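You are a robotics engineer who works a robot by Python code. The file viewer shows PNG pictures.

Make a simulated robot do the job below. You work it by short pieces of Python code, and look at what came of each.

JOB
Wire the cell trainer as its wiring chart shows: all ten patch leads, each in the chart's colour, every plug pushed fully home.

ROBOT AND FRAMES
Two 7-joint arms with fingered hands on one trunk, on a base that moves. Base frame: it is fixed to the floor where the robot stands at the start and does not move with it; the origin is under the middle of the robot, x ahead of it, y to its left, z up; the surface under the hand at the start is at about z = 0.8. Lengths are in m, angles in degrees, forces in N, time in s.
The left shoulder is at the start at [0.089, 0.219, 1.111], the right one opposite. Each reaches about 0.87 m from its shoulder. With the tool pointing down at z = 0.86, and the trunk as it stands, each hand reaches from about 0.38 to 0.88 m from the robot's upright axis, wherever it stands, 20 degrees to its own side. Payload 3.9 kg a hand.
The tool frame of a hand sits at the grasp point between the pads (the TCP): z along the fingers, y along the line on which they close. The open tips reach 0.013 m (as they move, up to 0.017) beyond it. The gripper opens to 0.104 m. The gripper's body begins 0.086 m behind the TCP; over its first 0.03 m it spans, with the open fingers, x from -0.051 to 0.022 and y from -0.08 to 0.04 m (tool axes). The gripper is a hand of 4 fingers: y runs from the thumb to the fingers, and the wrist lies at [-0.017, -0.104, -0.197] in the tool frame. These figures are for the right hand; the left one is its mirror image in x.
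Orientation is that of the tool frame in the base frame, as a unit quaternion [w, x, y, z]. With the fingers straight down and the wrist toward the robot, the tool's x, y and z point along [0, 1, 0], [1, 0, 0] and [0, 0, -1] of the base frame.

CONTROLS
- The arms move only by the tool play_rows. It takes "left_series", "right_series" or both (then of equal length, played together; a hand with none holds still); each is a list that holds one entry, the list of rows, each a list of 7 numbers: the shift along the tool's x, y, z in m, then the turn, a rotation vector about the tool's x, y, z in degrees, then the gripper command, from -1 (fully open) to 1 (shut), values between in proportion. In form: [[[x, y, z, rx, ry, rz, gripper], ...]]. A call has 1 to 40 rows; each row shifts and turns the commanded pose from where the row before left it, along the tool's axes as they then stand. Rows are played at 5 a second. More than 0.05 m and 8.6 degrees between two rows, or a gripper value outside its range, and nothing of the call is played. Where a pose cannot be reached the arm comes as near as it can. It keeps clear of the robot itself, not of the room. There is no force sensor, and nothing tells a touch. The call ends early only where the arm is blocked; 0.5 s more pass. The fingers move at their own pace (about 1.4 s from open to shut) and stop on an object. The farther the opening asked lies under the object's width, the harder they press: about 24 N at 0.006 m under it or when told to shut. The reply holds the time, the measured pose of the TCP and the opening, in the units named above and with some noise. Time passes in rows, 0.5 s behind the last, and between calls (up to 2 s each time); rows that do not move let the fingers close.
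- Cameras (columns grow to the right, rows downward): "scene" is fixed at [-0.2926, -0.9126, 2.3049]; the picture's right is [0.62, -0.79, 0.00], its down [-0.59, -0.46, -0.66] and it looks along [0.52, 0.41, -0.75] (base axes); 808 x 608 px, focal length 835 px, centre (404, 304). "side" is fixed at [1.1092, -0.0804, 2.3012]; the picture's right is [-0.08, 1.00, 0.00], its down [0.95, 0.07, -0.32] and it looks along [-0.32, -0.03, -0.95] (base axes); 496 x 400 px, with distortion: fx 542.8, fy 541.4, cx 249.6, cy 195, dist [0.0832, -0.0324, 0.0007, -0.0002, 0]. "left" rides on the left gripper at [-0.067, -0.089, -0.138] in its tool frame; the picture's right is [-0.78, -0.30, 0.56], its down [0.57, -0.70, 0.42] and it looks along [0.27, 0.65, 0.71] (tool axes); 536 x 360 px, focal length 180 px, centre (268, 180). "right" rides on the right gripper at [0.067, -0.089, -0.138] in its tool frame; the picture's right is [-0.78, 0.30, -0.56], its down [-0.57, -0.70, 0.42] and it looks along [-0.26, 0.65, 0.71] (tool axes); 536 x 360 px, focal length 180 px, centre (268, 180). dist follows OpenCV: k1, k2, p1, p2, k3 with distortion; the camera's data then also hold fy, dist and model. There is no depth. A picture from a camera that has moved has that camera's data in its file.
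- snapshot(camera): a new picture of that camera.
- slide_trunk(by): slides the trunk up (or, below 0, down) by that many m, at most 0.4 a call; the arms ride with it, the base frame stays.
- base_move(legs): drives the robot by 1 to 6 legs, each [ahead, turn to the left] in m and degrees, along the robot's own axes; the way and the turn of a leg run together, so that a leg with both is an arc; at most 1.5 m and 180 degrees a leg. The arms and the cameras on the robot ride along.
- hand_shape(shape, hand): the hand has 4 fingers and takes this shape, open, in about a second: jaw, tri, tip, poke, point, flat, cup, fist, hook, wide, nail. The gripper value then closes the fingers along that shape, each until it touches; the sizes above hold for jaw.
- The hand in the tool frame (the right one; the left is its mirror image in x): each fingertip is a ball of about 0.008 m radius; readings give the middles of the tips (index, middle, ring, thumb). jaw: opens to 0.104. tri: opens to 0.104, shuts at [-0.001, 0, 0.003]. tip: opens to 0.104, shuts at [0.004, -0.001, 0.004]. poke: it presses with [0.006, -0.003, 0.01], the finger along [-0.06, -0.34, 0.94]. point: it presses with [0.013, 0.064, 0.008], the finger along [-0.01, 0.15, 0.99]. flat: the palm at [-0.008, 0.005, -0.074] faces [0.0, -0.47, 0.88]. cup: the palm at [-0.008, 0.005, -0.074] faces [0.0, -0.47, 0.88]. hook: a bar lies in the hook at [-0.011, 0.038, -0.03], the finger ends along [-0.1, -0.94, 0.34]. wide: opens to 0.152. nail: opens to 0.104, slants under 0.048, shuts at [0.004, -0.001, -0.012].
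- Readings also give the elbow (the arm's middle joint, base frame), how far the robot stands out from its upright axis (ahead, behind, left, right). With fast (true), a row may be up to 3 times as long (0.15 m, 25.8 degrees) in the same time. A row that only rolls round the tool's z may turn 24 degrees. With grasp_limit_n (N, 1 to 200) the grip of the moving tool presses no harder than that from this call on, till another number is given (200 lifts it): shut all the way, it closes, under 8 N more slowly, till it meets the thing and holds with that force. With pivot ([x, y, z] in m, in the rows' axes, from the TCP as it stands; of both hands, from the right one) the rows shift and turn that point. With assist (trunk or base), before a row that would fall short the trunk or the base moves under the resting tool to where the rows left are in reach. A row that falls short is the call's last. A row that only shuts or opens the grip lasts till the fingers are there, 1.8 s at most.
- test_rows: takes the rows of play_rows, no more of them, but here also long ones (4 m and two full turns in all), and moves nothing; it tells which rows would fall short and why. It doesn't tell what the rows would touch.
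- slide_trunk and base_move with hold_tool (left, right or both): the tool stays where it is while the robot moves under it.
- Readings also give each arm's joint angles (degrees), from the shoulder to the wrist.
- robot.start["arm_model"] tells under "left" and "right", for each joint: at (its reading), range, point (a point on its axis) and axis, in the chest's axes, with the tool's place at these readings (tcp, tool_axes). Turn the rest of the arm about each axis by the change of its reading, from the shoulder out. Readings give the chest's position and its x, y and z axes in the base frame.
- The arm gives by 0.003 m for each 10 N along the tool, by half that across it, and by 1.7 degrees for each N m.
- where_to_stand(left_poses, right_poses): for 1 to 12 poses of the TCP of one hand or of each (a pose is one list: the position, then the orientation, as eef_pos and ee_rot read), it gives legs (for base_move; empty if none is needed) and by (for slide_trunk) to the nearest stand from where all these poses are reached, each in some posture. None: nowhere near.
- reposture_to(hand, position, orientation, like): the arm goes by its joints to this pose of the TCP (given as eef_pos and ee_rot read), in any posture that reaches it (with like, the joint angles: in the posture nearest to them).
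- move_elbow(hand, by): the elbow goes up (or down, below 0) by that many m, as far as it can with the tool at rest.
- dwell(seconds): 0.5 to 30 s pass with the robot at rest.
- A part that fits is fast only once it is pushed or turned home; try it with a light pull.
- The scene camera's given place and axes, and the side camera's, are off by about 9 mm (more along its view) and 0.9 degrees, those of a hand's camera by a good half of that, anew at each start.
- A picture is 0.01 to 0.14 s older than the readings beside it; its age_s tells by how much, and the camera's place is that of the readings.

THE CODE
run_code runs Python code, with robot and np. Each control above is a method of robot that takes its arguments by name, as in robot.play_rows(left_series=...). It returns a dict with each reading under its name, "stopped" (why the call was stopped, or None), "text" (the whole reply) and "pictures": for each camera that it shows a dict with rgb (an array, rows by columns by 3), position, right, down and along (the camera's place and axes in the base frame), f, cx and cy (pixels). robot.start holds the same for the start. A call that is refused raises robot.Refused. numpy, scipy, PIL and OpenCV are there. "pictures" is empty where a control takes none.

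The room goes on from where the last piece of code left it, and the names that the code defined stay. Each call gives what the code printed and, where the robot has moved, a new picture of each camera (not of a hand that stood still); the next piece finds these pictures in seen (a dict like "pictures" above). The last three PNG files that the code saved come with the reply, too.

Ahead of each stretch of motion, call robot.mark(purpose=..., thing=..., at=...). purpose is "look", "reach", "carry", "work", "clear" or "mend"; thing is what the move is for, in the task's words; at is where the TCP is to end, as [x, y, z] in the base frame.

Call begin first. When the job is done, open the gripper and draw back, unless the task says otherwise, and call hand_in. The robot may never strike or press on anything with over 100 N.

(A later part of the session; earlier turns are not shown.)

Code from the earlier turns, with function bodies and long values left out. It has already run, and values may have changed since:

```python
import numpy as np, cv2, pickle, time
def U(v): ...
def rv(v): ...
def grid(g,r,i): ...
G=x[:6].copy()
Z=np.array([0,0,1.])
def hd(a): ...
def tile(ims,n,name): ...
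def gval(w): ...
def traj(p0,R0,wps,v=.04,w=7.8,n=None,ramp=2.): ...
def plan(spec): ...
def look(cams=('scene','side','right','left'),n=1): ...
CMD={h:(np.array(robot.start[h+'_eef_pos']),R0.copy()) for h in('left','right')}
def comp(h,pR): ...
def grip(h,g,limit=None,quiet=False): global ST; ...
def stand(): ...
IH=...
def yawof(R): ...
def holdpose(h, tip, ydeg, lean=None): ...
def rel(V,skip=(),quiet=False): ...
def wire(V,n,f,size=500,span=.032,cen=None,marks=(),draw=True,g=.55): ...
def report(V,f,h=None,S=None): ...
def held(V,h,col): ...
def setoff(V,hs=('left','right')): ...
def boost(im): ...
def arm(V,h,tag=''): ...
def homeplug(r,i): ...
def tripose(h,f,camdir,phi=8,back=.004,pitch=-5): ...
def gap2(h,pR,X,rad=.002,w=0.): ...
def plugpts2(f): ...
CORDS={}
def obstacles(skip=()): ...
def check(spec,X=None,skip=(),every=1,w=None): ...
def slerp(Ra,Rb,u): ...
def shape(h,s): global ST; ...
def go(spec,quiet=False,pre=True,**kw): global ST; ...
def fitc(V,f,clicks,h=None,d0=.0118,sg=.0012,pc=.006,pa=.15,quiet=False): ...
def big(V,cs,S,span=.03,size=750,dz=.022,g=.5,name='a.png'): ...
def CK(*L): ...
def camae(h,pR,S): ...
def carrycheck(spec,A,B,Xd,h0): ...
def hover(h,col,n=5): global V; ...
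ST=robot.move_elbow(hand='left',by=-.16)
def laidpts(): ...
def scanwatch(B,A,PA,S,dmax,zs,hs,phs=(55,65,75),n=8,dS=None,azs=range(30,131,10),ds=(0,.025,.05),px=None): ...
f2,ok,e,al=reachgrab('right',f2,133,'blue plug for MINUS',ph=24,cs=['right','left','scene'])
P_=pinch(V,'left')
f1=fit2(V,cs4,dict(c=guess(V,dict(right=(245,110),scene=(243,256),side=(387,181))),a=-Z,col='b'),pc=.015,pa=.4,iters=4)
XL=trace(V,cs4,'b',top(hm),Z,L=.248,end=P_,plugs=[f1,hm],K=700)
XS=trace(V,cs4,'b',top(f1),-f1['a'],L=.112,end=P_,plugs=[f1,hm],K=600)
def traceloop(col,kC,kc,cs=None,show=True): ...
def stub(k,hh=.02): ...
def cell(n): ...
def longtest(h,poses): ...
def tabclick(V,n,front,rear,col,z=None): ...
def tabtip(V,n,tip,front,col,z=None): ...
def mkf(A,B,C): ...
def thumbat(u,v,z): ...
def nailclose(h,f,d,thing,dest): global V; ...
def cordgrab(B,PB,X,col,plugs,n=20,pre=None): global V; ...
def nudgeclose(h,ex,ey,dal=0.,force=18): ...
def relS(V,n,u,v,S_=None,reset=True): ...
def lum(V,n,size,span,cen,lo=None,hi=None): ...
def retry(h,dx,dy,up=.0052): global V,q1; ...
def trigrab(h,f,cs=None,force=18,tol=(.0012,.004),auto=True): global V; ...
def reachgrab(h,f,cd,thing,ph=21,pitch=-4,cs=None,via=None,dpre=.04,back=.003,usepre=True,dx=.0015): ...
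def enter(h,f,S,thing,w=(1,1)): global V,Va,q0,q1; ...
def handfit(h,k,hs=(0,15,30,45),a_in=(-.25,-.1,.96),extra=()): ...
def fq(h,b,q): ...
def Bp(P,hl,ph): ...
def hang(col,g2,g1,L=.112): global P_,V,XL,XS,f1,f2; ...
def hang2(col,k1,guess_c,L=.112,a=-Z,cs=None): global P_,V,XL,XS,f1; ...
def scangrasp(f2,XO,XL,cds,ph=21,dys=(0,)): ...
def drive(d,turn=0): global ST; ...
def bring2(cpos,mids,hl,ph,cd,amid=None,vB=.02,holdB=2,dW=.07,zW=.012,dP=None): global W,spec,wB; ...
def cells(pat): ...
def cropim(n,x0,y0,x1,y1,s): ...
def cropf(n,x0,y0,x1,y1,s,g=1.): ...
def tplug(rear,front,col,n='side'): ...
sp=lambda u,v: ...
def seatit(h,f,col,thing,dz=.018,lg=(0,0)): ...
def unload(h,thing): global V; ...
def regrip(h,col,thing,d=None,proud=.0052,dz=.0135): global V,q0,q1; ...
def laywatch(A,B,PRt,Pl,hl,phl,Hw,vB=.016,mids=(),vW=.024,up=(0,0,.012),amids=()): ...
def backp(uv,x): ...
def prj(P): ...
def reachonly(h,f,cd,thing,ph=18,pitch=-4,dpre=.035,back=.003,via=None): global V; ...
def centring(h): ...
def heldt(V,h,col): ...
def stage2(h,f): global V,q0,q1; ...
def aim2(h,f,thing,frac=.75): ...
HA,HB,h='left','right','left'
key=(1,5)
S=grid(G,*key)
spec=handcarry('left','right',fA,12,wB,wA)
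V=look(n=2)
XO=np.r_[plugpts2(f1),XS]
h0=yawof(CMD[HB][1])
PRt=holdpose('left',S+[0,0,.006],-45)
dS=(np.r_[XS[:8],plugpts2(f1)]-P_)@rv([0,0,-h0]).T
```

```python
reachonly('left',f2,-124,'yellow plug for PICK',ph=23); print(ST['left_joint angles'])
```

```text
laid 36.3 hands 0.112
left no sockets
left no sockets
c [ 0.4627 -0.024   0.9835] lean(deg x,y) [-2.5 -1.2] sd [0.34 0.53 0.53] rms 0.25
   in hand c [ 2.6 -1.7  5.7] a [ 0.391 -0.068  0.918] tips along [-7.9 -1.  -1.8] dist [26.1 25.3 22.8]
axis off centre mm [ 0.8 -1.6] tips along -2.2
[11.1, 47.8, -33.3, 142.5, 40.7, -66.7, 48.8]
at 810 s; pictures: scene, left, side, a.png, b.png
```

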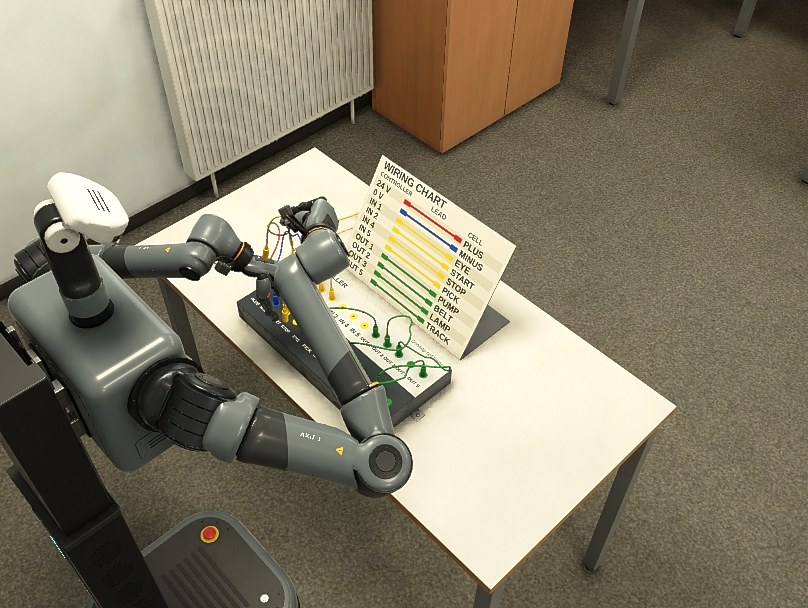

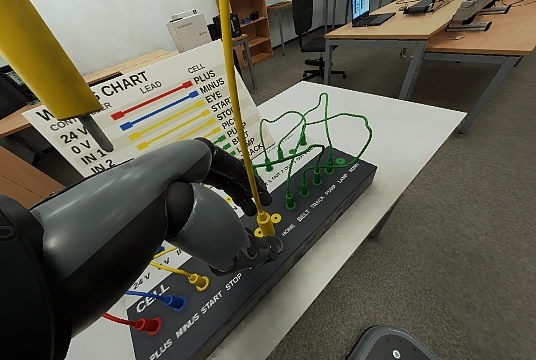

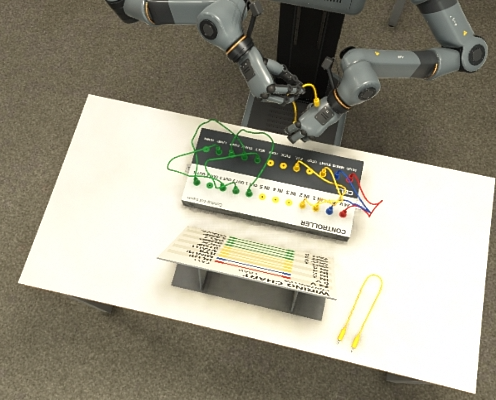

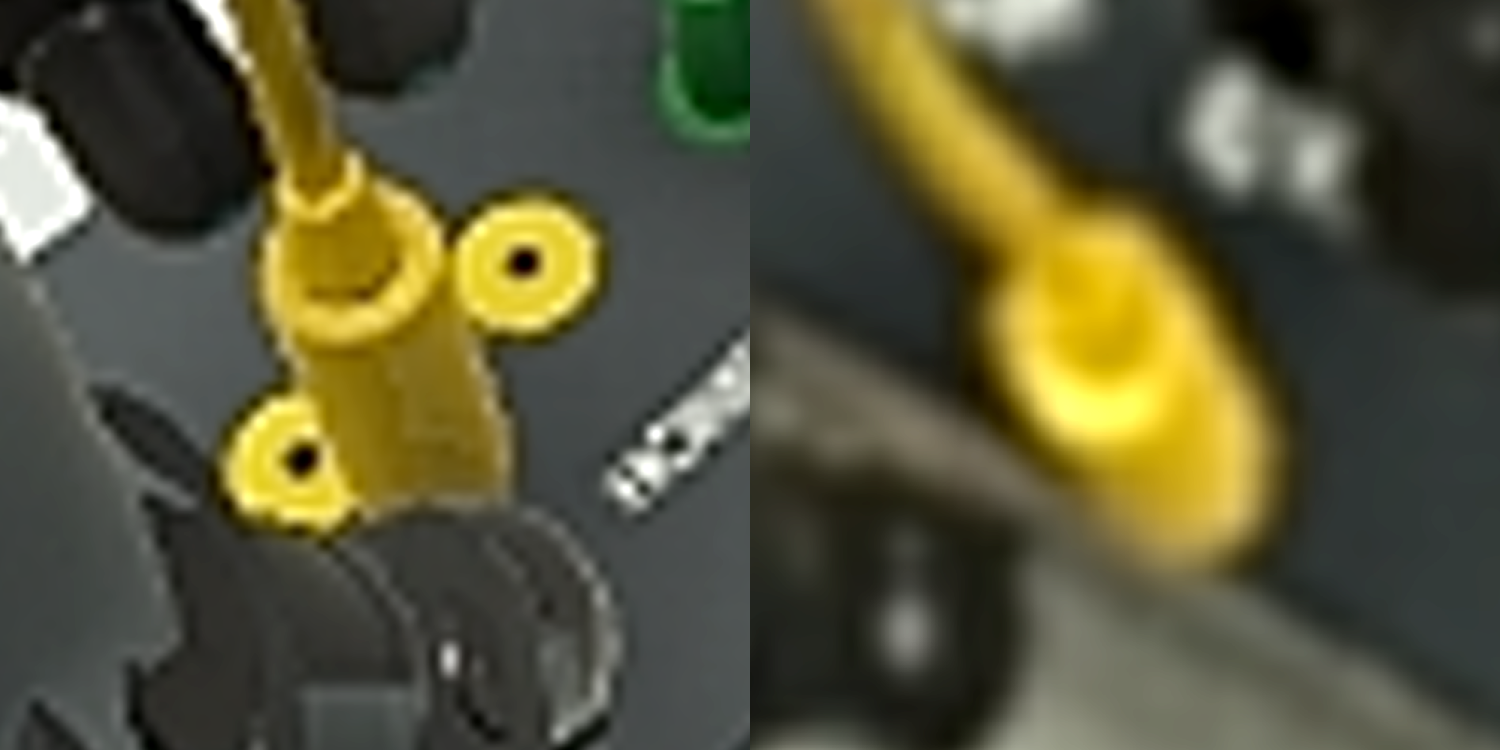

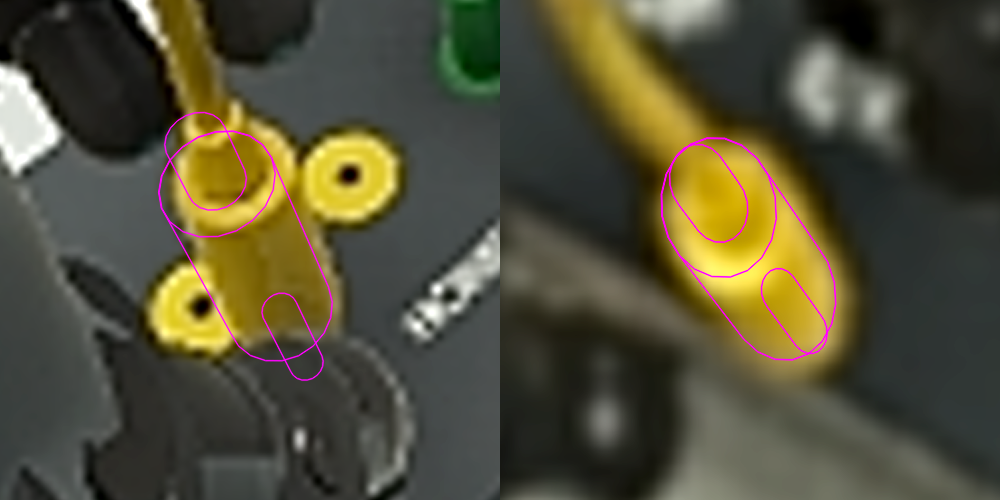

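```python
ck=CK(('left','ring',275,272,.4),('left','ring',335,325,.4),('left','ring',412,288,.4),('left','ring',428,232,.5),('left','ring',388,192,.6),('left','edge',310,390,.6),('left','edge',503,430,.5),('left','top',318,183,.6),
      ('right','ring',1015,345,.6),('right','ring',1100,418,.5),('right','ring',1170,385,.7),('right','ring',1115,225,.9),('right','edge',1262,400,.8),('right','edge',1112,520,.9),('right','fring',1205,555,.9))
fg=fitc(V,f2,ck,None,pc=.004,pa=.12); report(V,fg,h); e,al=centring(h)
tile([boost(wire(V,n_,fg,500,.026,cen=f2['c'],g=.8)) for n_ in('left','right')],2,'b.png')
```

```text
residuals [('l', 'ring', [-0.1]), ('l', 'ring', [0.1]), ('l', 'ring', [0.1]), ('l', 'ring', [0.2]), ('l', 'ring', [0.1]), ('l', 'edge', [-0.0]), ('l', 'edge', [-0.1]), ('l', 'top', [0.3, 0.2]), ('r', 'ring', [0.3]), ('r', 'ring', [-0.1]), ('r', 'ring', [0.2]), ('r', 'ring', [0.5]), ('r', 'edge', [0.5]), ('r', 'edge', [0.4]), ('r', 'fring', [0.4])]
c [ 0.4621 -0.0252  0.9842] lean(deg x,y) [-1.7  1. ] sd [1.11 0.86 1.22] rms 0.34
   in hand c [ 1.1 -1.5  5.7] a [ 0.427 -0.077  0.901] tips along [-7.8 -0.2 -0.9] dist [25.2 25.7 22.9]
axis off centre mm [-0.8 -1.3] tips along -2.2
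at 810 s; pictures: b.png
```

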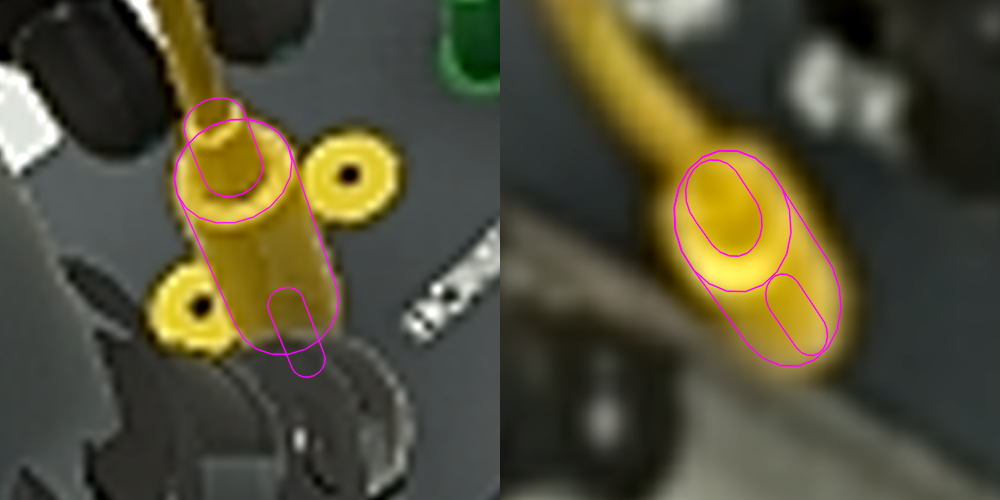

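```python
grip(h,1,18,quiet=True); print('closed',np.round(np.array(ST[h+'_fingertips'])[[0,1,3]]*1e3,1).tolist())
V=rel(look(n=1),quiet=True); V=rel(look(n=6),quiet=True); setoff(V); big(V,['left','right'],fg['c'],span=.026,dz=0,g=.8)
IH['left']=(np.array([.002,.0008,.0068]),U([.27,-.1,.96]))
for hdg in(-30,-38,-45,-52,-60):
    PRt=holdpose('left',S+[0,0,.007],hdg); q=holdpose('left',S-[0,0,.0135],hdg)
    print(hdg,'hover',gap2('left',PRt,obstacles(()),.006,.004)[0],{c:gap2('left',PRt,CORDS[c],.002,.004)[0] for c in('2-4','3-2','7-9')},'home',[gap2('left',q,obstacles(()),.006,w_)[0] for w_ in(.004,.026)],{c:[gap2('left',q,CORDS[c],.002,w_)[0] for w_ in(.004,.026)] for c in('2-4','3-2','7-9')},camae('left',PRt,S),fq('left',stand(),q))
print(CORDS['7-9'][::3].round(3).tolist()); print(CORDS['2-4'][::3].round(3).tolist())
```

```text
closed [[-8.1, 10.4, 3.9], [10.9, 7.0, 3.6], [-0.1, -12.2, 2.9]]
left no sockets
left no sockets
-30 hover 21.4 {'2-4': 8.1, '3-2': 62.2, '7-9': 22.7} home [5.3, 5.3] {'2-4': [-1.7, -1.7], '3-2': [55.9, 55.9], '7-9': [30.9, 30.9]} (np.float64(164.5163965688502), np.float64(59.236277426849306))  26
-38 hover 19.8 {'2-4': 11.2, '3-2': 58.3, '7-9': 19.6} home [8.8, 8.8] {'2-4': [1.9, 1.9], '3-2': [50.4, 50.4], '7-9': [28.3, 28.3]} (np.float64(156.51639656885024), np.float64(59.2362774268493))  26
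-45 hover 17.3 {'2-4': 14.8, '3-2': 54.0, '7-9': 16.9} home [12.4, 12.4] {'2-4': [6.4, 6.4], '3-2': [44.8, 44.8], '7-9': [26.2, 26.2]} (np.float64(149.5163965688502), np.float64(59.2362774268493))  27
-52 hover 14.9 {'2-4': 17.5, '3-2': 47.2, '7-9': 14.2} home [9.7, 12.4] {'2-4': [10.8, 10.8], '3-2': [37.9, 37.9], '7-9': [24.2, 24.2]} (np.float64(142.51639656885024), np.float64(59.2362774268493))  29
-60 hover 12.3 {'2-4': 13.3, '3-2': 39.5, '7-9': 11.4} home [5.0, 7.6] {'2-4': [8.2, 11.1], '3-2': [29.2, 29.2], '7-9': [22.3, 22.3]} (np.float64(134.5163965688502), np.float64(59.2362774268493))  31
[[0.506, -0.196, 0.888], [0.503, -0.194, 0.912], [0.497, -0.189, 0.934], [0.487, -0.178, 0.954], [0.483, -0.165, 0.973], [0.49, -0.144, 0.98], [0.493, -0.121, 0.987], [0.5, -0.099, 0.992], [0.515, -0.081, 0.989], [0.537, -0.081, 0.979], [0.557, -0.088, 0.968], [0.575, -0.097, 0.957], [0.593, -0.108, 0.944], [0.608, -0.12, 0.93], [0.617, -0.133, 0.913], [0.621, -0.136, 0.889]]
[[0.535, -0.008, 0.888], [0.544, 0.003, 0.907], [0.556, 0.021, 0.917], [0.57, 0.039, 0.914], [0.583, 0.059, 0.912], [0.591, 0.081, 0.917], [0.598, 0.103, 0.926], [0.613, 0.115, 0.938], [0.635, 0.119, 0.947], [0.654, 0.106, 0.951], [0.662, 0.088, 0.964], [0.663, 0.067, 0.967], [0.654, 0.059, 0.947], [0.649, 0.053, 0.924], [0.648, 0.052, 0.9], [0.653, 0.052, 0.877]]
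at 812 s; pictures: scene, left, side, a.png
```

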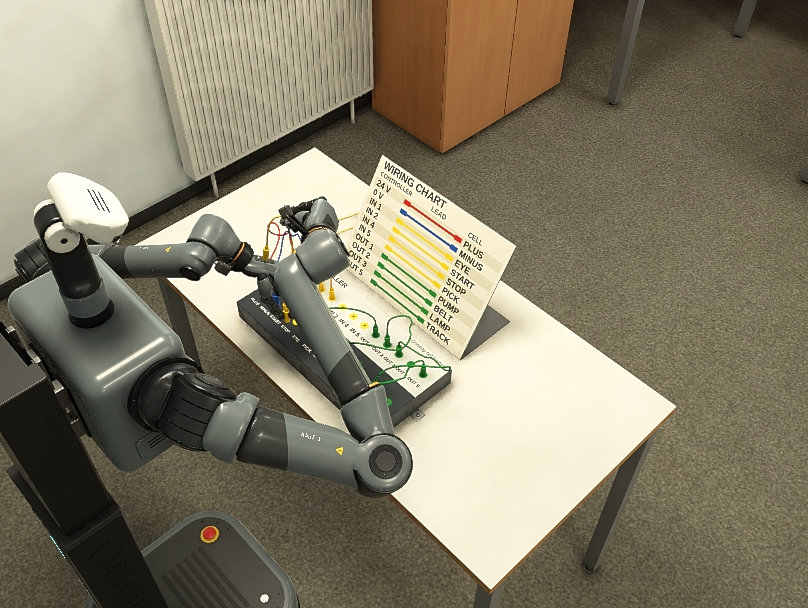

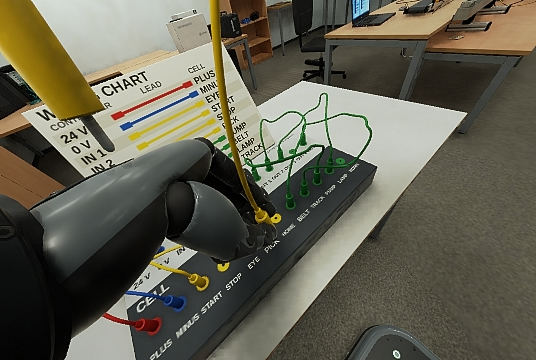

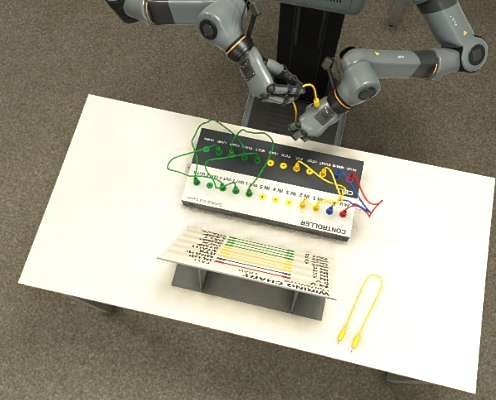

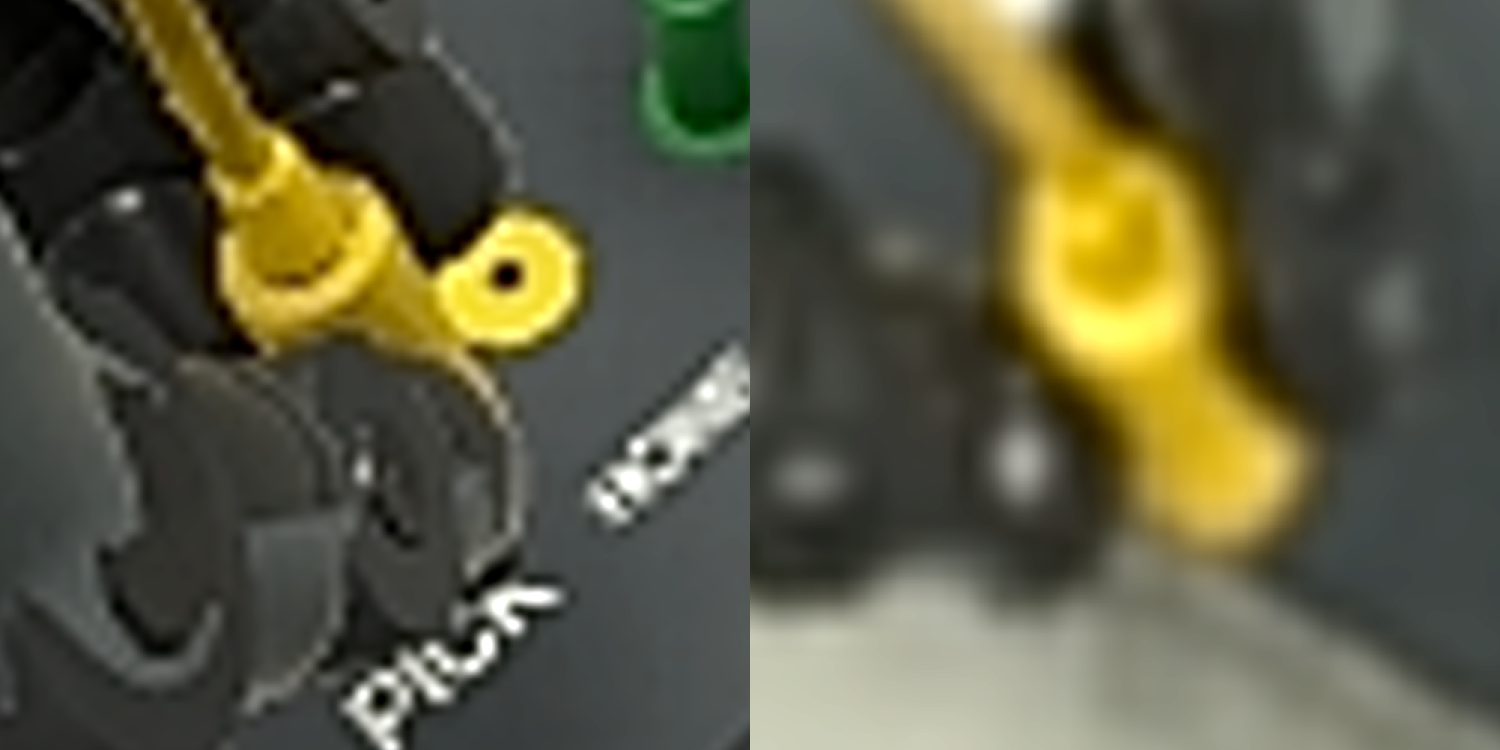

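```python
ck=CK(('left','ring',235,278,.4),('left','ring',298,306,.4),('left','ring',368,258,.4),('left','ring',378,215,.5),('left','ring',342,182,.6),('left','top',255,160,.6),('left','edge',425,265,.8),
      ('right','ring',1038,265,.6),('right','ring',1115,338,.5),('right','ring',1192,275,.6),('right','ring',1160,178,.9),('right','fring',1218,535,.9),('right','fring',1290,468,.9))
f=fitc(V,held(V,h,'y'),ck,h,pc=.004,pa=.15); report(V,f,h)
tile([boost(wire(V,n_,f,500,.026,cen=fg['c'],g=.8)) for n_ in('left','right')],2,'b.png')
IH['left']=(IH['left'][0],U(IH['left'][1]*.5+U([.24,-.12,.96])*.5))
PRt=holdpose('left',S+[0,0,.007],-50)
res=scanwatch(HB,HA,PRt,S,.215,(1.0,1.02,1.04,1.06),range(-40,21,10),dS=dS,azs=range(70,151,10),phs=(65,75,85),n=10)
```

```text
residuals [('l', 'ring', [0.1]), ('l', 'ring', [0.2]), ('l', 'ring', [0.2]), ('l', 'ring', [0.2]), ('l', 'ring', [-0.1]), ('l', 'top', [0.3, 0.5]), ('l', 'edge', [0.3]), ('r', 'ring', [0.0]), ('r', 'ring', [-0.3]), ('r', 'ring', [0.1]), ('r', 'ring', [0.5]), ('r', 'fring', [-0.4]), ('r', 'fring', [0.6])]
c [ 0.4636 -0.0267  0.9833] lean(deg x,y) [-11.3  -1.5] sd [2.08 1.59 0.98] rms 0.46
   in hand c [1.  0.4 6.7] a [ 0.302 -0.194  0.933] tips along [-7.4 -1.2 -1.5] dist [11.7 12.2 13.1]
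[0.471, -0.205, 1.02] -20 85 gap 0.156 az -128 daz 90 el 38 los 0.009 0.032 0.012 px [276.0, 288.0] short 95.9 11 laid 45.6
[0.471, -0.205, 1.02] -20 75 gap 0.155 az -129 daz 89 el 42 los 0.013 0.028 0.015 px [255.0, 282.0] short 95.9 11 laid 46.7
[0.529, -0.145, 1.02] -20 85 gap 0.083 az -125 daz 92 el 47 los 0.012 0.018 0.014 px [305.0, 313.0] short 13.0 15 laid 30.2
[0.466, -0.218, 1.0] -10 65 gap 0.157 az -125 daz 93 el 41 los 0.015 0.023 0.014 px [232.0, 253.0] short 117.3 11 laid 40.8
[0.55, -0.165, 1.0] -20 75 gap 0.088 az -119 daz 98 el 48 los 0.01 0.007 0.039 px [265.0, 323.0] short 30.9 21 laid 7.6
[0.466, -0.218, 1.0] 10 65 gap 0.153 az -116 daz 101 el 40 los 0.006 0.009 0.015 px [251.0, 227.0] short 135.7 17 laid 31.0
[0.437, -0.205, 1.0] 0 65 gap 0.157 az -126 daz 91 el 40 los 0.006 0.027 0.015 px [251.0, 227.0] short 136.8 44 laid 47.5
[0.529, -0.16, 1.04] -20 85 gap 0.105 az -123 daz 94 el 48 los 0.011 0.014 0.02 px [306.0, 321.0] short 25.0 20 laid 42.7
[0.466, -0.218, 1.0] -10 75 gap 0.159 az -123 daz 94 el 38 los 0.007 0.024 0.006 px [250.0, 260.0] short 117.3 11 laid 35.7
[0.437, -0.205, 1.0] -20 75 gap 0.163 az -133 daz 84 el 38 los 0.007 0.032 0.006 px [250.0, 260.0] short 118.2 35 laid 48.3
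at 812 s; pictures: b.png
```

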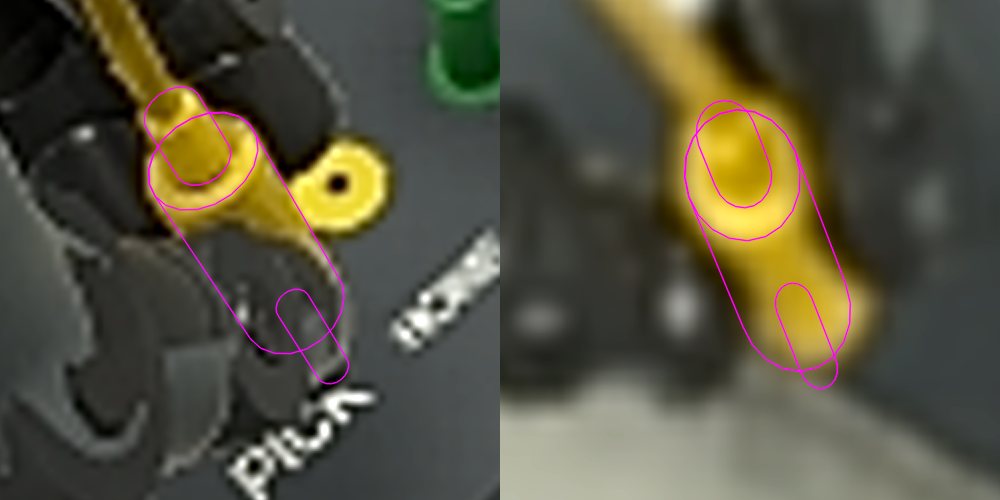

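```python
pr,Rr=CMD[HA]; Hw=Bp([.455,-.20,1.02],-20,78)
TB=traj(*CMD[HB],[Bp([.485,-.09,1.205],-2,62),Bp([.462,-.16,1.125],-11,69),Hw],.02,ramp=2)
TA=[CMD[HA]]*2+traj(pr,Rr,[(PRt[0]+[-.03,.008,.055],slerp(Rr,PRt[1],.6)),(PRt[0]+[-.004,.001,.016],slerp(Rr,PRt[1],.95)),comp(HA,PRt)+(.006,)],.012,n=len(TB)-2)
spec={HA:dict(T=TA),HB:dict(T=TB)}
Xd=np.r_[XS[:8],plugpts2(f1)]
carrycheck(spec,HA,HB,Xd,h0); check(spec,every=2); print(fq('right',stand(),Hw),camae('right',Hw,S))
print('dangling-laid',[round(float(np.linalg.norm((b[0]+(Xd-CMD[HB][0])@rv([0,0,yawof(b[1])-h0]).T)[:,None]-laidpts()[None],axis=2).min()),3) for b in TB])
```

```text
dangling gap, span, hands [(13.9, 247, 115), (14.7, 242, 123), (14.6, 236, 127), (21.7, 234, 131), (32.4, 233, 135), (44.7, 232, 141), (55.0, 232, 147), (65.5, 231, 152), (76.4, 232, 155), (85.9, 232, 158), (91.3, 232, 160), (93.3, 230, 160), (94.1, 225, 159), (94.7, 220, 157), (95.3, 215, 156), (95.5, 213, 155)]
 0 hh  115 | l [ 0.462 -0.026  0.99 ] floor 120.9 chart 310 plugs 102.2 laid (45.0, (13, 304)) | r [ 0.497 -0.039  1.234] floor 357.7 chart 392 plugs 322.3 laid (217.9, (31, 302))
 2 hh  127 | l [ 0.464 -0.026  0.988] floor 119.1 chart 308 plugs 99.7 laid (42.6, (13, 304)) | r [ 0.49  -0.071  1.218] floor 340.2 chart 388 plugs 302.7 laid (200.6, (31, 301))
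 4 hh  135 | l [ 0.477 -0.03   0.974] floor 105.7 chart 288 plugs 81.9 laid (27.5, (13, 304)) | r [ 0.481 -0.103  1.195] floor 315.4 chart 382 plugs 278.1 laid (180.3, (31, 299))
 6 hh  147 | l [ 0.492 -0.034  0.957] floor 89.5 chart 267 plugs 62.7 laid (14.2, (13, 305)) | r [ 0.471 -0.131  1.166] floor 284.6 chart 374 plugs 248.2 laid (157.7, (18, 299))
 8 hh  155 | l [ 0.507 -0.038  0.939] floor 71.7 chart 246 plugs 44.6 laid (10.0, (13, 306)) | r [ 0.463 -0.155  1.134] floor 250.0 chart 363 plugs 214.0 laid (130.6, (31, 293))
10 hh  160 | l [ 0.521 -0.042  0.919] floor 52.3 chart 224 plugs 30.6 laid (12.6, (14, 308)) | r [ 0.459 -0.173  1.099] floor 213.3 chart 348 plugs 178.2 laid (103.7, (18, 294))
12 hh  159 | l [ 0.525 -0.044  0.904] floor 37.7 chart 213 plugs 21.3 laid (15.1, (16, 308)) | r [ 0.456 -0.189  1.062] floor 173.3 chart 331 plugs 139.1 laid (72.9, (18, 293))
14 hh  156 | l [ 0.526 -0.045  0.895] floor 28.4 chart 207 plugs 16.9 laid (15.7, (29, 191)) | r [ 0.455 -0.199  1.026] floor 135.8 chart 314 plugs 104.0 laid (49.1, (18, 292))
15 hh  155 | l [ 0.526 -0.045  0.893] floor 27.3 chart 207 plugs 16.5 laid (15.2, (29, 191)) | r [ 0.455 -0.2    1.021] floor 130.3 chart 311 plugs 98.9 laid (46.1, (18, 292))
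16 rows: every row is in reach
 16 (np.float64(-131.1146737673905), np.float64(40.28130087884102))
dangling-laid [0.169, 0.156, 0.14, 0.125, 0.109, 0.094, 0.079, 0.066, 0.055, 0.046, 0.043, 0.042, 0.04, 0.036, 0.033, 0.032]
at 812 s; pictures: scene, side
```

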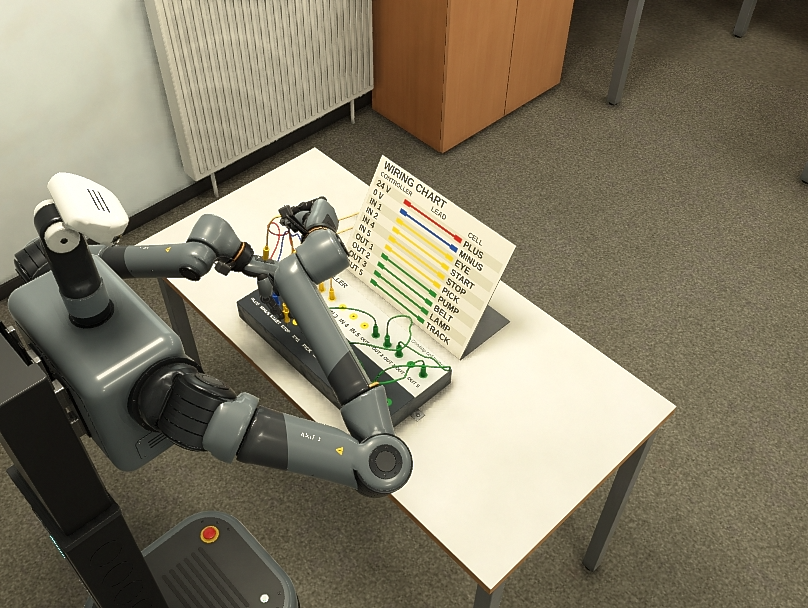

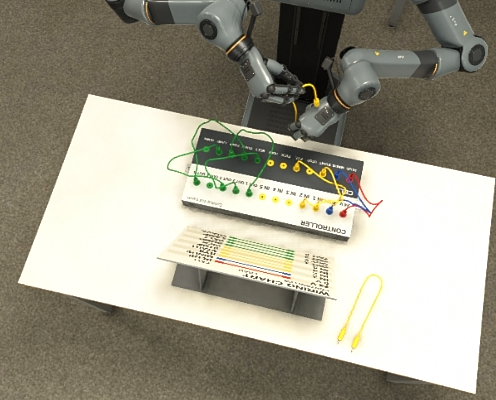

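```python
robot.mark(purpose='carry',thing='yellow plug over PICK',at=[float(x) for x in PRt[0]])
go(spec); hover(h,'y'); big(V,['left','right'],S,span=.027,dz=.02,g=.8)
```

```text
16 rows, clock 817.3
  left [ 0.5272 -0.0449  0.8953] err [ 1.1 -0.2  1.8] w 0.0021 q [19, 45, -43, 121, 47, -49, 20]
  right [ 0.4554 -0.1983  1.0229] err [0.3 1.5 1.9] w 0.0001 q [-26, 56, -17, 129, -30, 6, 150]
left n 2 dt [-0.81  1.46 -0.73] dr [-0.02  0.01  0.05] sd [0.3  0.27 0.35] max px 0.14
right n 1 dt [ 0.29 -1.   -0.54] dr [-0.01  0.   -0.01] sd [1.44 1.24 1.26] max px 0.01
 left true [ 0.5276 -0.0442  0.8943] minus cmd mm [1.45 0.48 0.84] deg [-0.1  -0.33 -0.29] tips [[-7.5, 9.2, 3.3], [11.5, 6.7, 2.8], [1.4, -11.5, 3.5]]
at 819 s; pictures: scene, right, left, side, b.png, a.png
```

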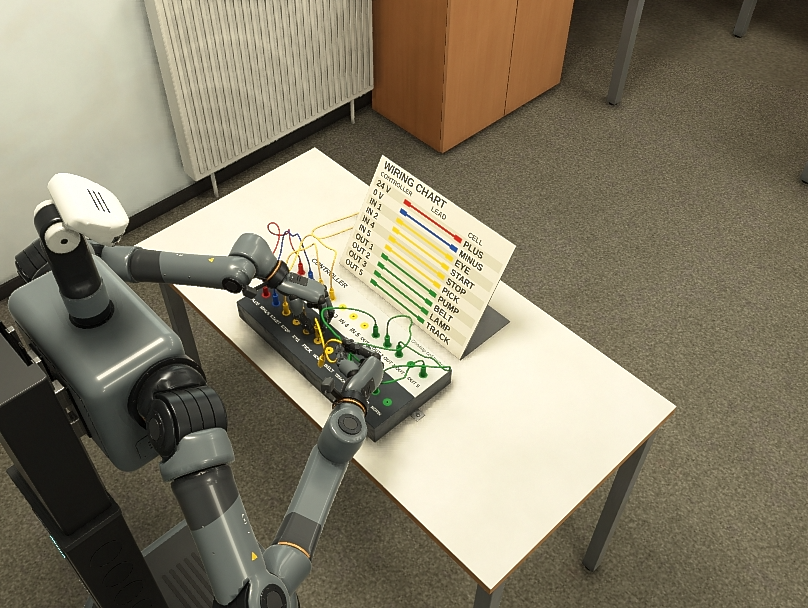

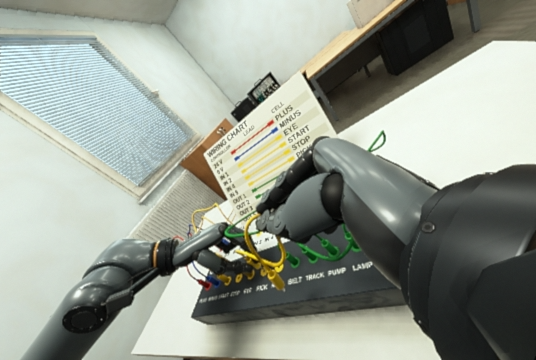

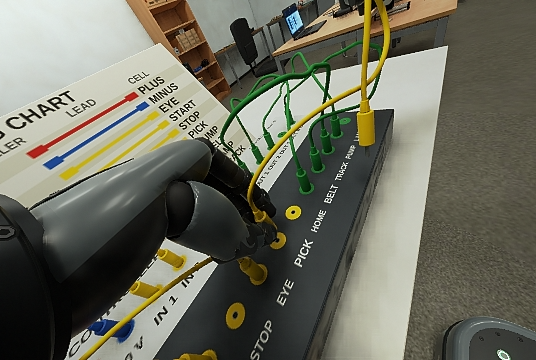

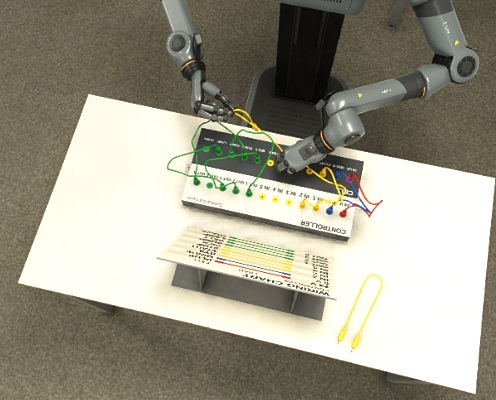

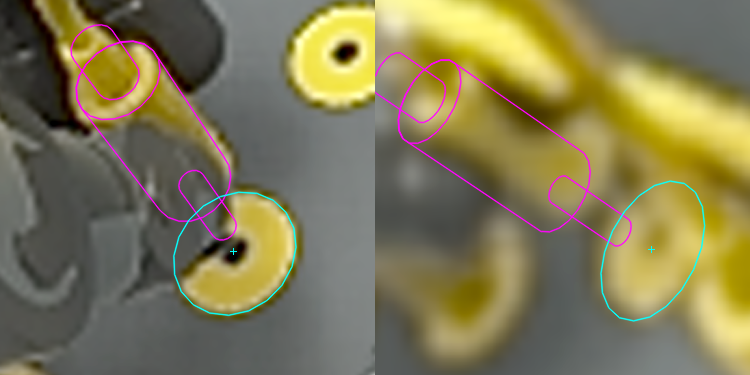

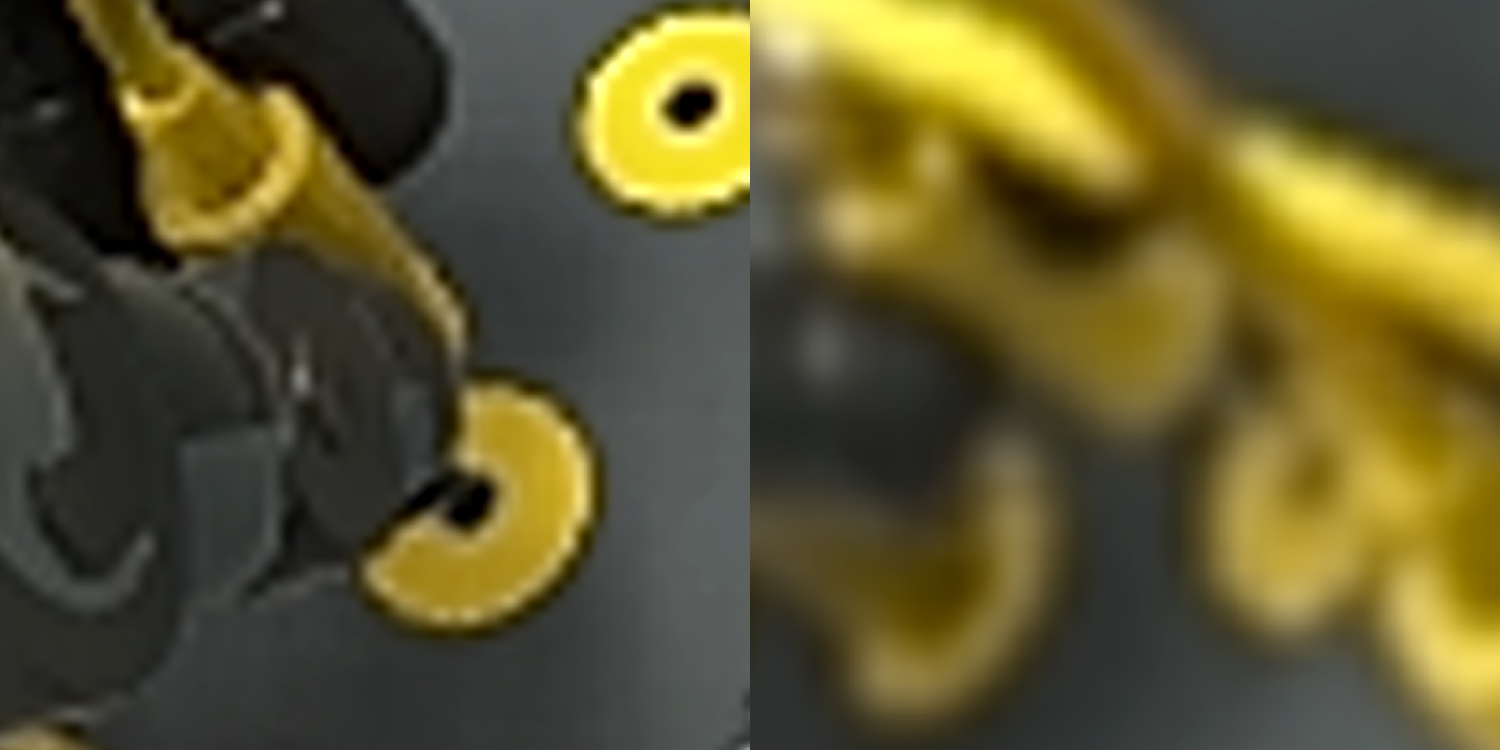

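```python
V=rel(look(n=8),skip=[key]); 
ms=[grid(G,1,k) for k in range(2,10)]
tile([boost(wire(V,'right',homeplug(1,4),1000,.05,cen=S+[0,0.01,.015],g=.7,marks=ms)),boost(wire(V,'right',homeplug(1,4),1000,.05,cen=S+[0,0.01,.015],g=.7,draw=False))],2,'b.png')
big(V,['left','right'],S,span=.027,dz=.02,g=.8)
```

```text
left n 2 dt [-0.82  1.46 -0.72] dr [-0.02  0.01  0.05] sd [0.3  0.27 0.35] max px 0.14
right n 2 dt [-2.43 -2.82  1.67] dr [ 0.    0.   -0.01] sd [1.17 1.4  1.24] max px 0.14
at 823 s; pictures: b.png, a.png
```

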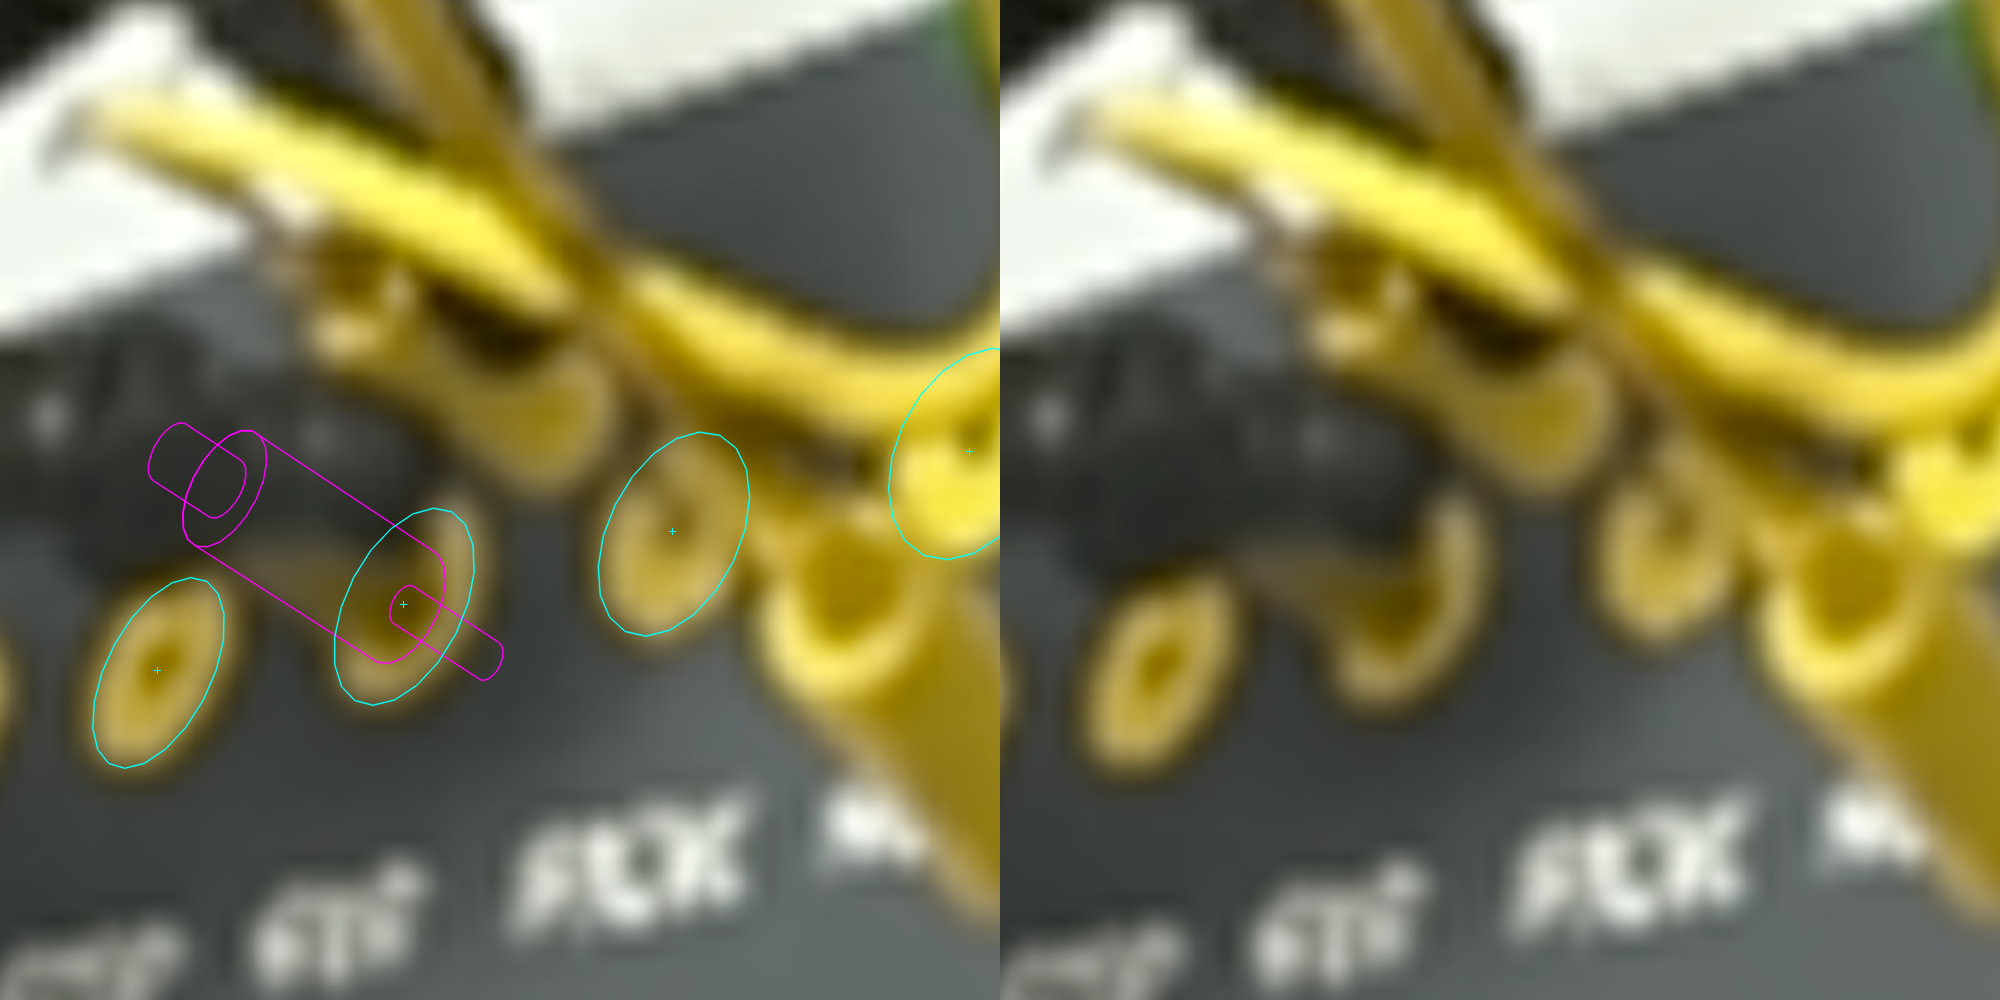

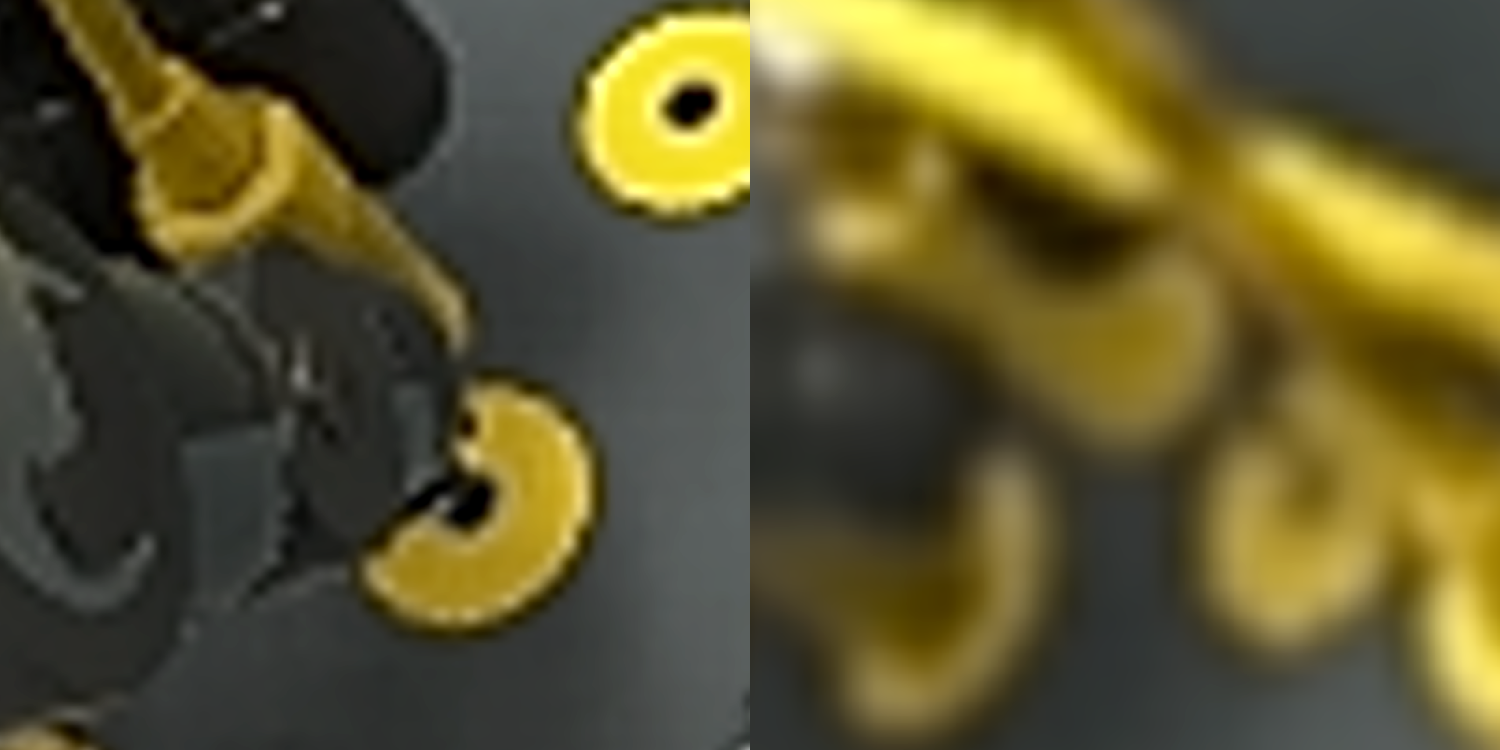

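```python
ck=CK(('left','ring',150,205,.5),('left','ring',200,232,.4),('left','ring',265,190,.4),('left','ring',285,137,.5),('left','ring',258,103,.6),('left','top',150,92,.7),('left','edge',400,238,.6),('left','edge',452,292,.5),('left','fring',465,340,.7),
      ('right','ring',848,235,.6),('right','ring',928,168,.6),('right','fring',1125,437,.6),('right','fring',1190,388,.6),('right','fring',1213,305,.6),('right','axis',1268,440,1.))
f=fitc(V,held(V,h,'y'),ck,h,pc=.003,pa=.15); report(V,f,h,S)
tile([boost(wire(V,n_,f,750,.027,cen=S+[0,0,.02],g=.7,marks=[S])) for n_ in('left','right')],2,'b.png')
```

```text
residuals [('l', 'ring', [-0.1]), ('l', 'ring', [0.0]), ('l', 'ring', [-0.0]), ('l', 'ring', [0.1]), ('l', 'ring', [-0.2]), ('l', 'top', [0.2, 0.4]), ('l', 'edge', [-0.1]), ('l', 'edge', [0.1]), ('l', 'fring', [0.0]), ('r', 'ring', [-0.3]), ('r', 'ring', [0.4]), ('r', 'fring', [-0.3]), ('r', 'fring', [0.2]), ('r', 'fring', [0.5]), ('r', 'axis', [0.7])]
c [ 0.529  -0.0466  0.887 ] lean(deg x,y) [-3.8 -3.4] sd [1.03 0.85 0.75] rms 0.51
   tip-socket mm [-1.74 -2.65  6.87]
   in hand c [1.7 1.5 7.5] a [ 0.183 -0.157  0.97 ] tips along [-7.  -3.6 -1.9] dist [10.6 11.5 13.5]
at 823 s; pictures: b.png
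```

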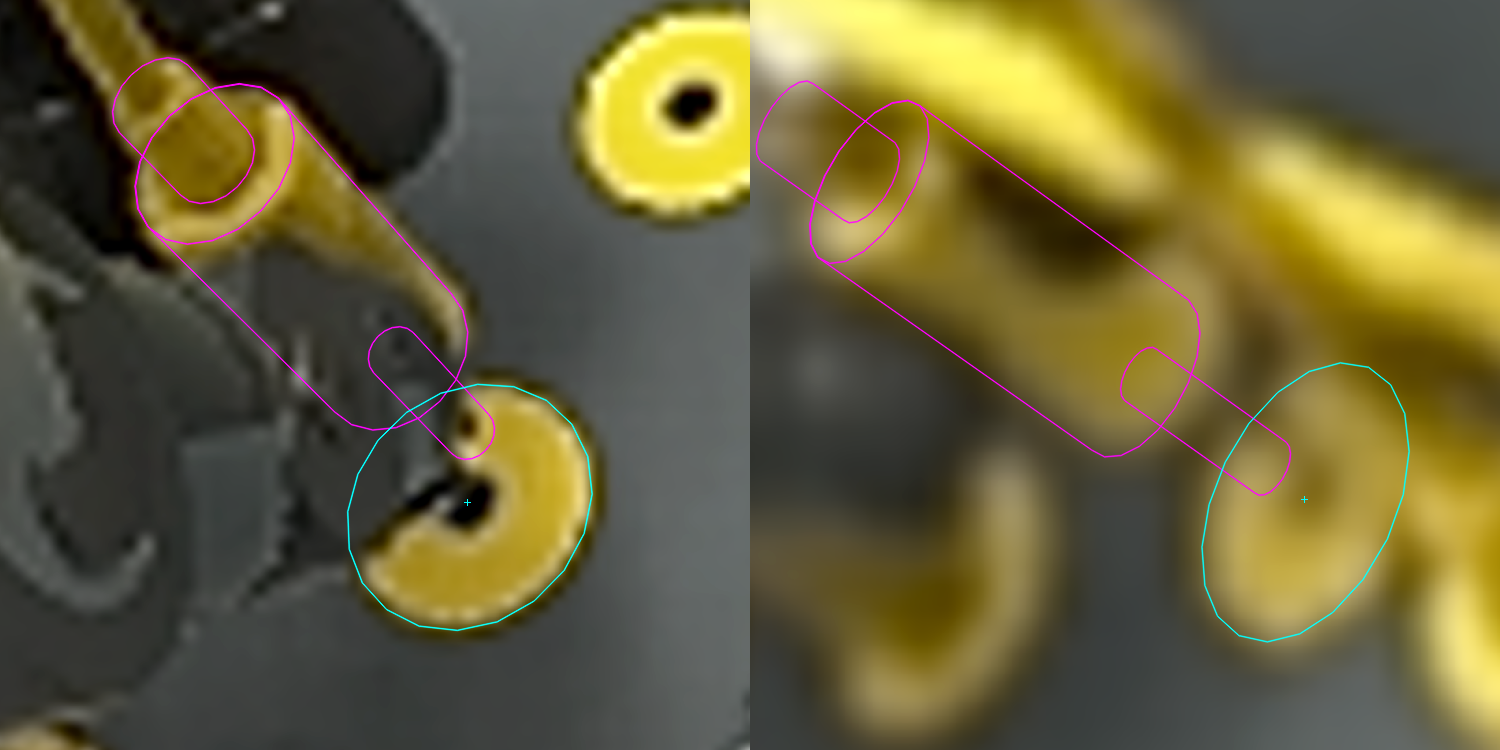

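```python
V=rel(look(n=8),skip=[key]); arm(V,h)
tile([boost(wire(V,n_,f,750,.027,cen=S+[0,0,.02],g=.7,marks=[S])) for n_ in('left','right')],2,'b.png')
big(V,['left','right'],S,span=.027,dz=.02,g=.8)
```

```text
left n 2 dt [-0.84  1.46 -0.7 ] dr [-0.02  0.01  0.05] sd [0.3  0.28 0.35] max px 0.15
right n 2 dt [-2.52 -2.98  1.78] dr [ 0.    0.   -0.01] sd [1.2  1.44 1.28] max px 0.14
 left true [ 0.5275 -0.0442  0.8944] minus cmd mm [1.42 0.48 0.87] deg [-0.1  -0.33 -0.29] tips [[-7.5, 9.2, 3.3], [11.5, 6.7, 2.8], [1.4, -11.5, 3.5]]
at 829 s; pictures: b.png, a.png
```

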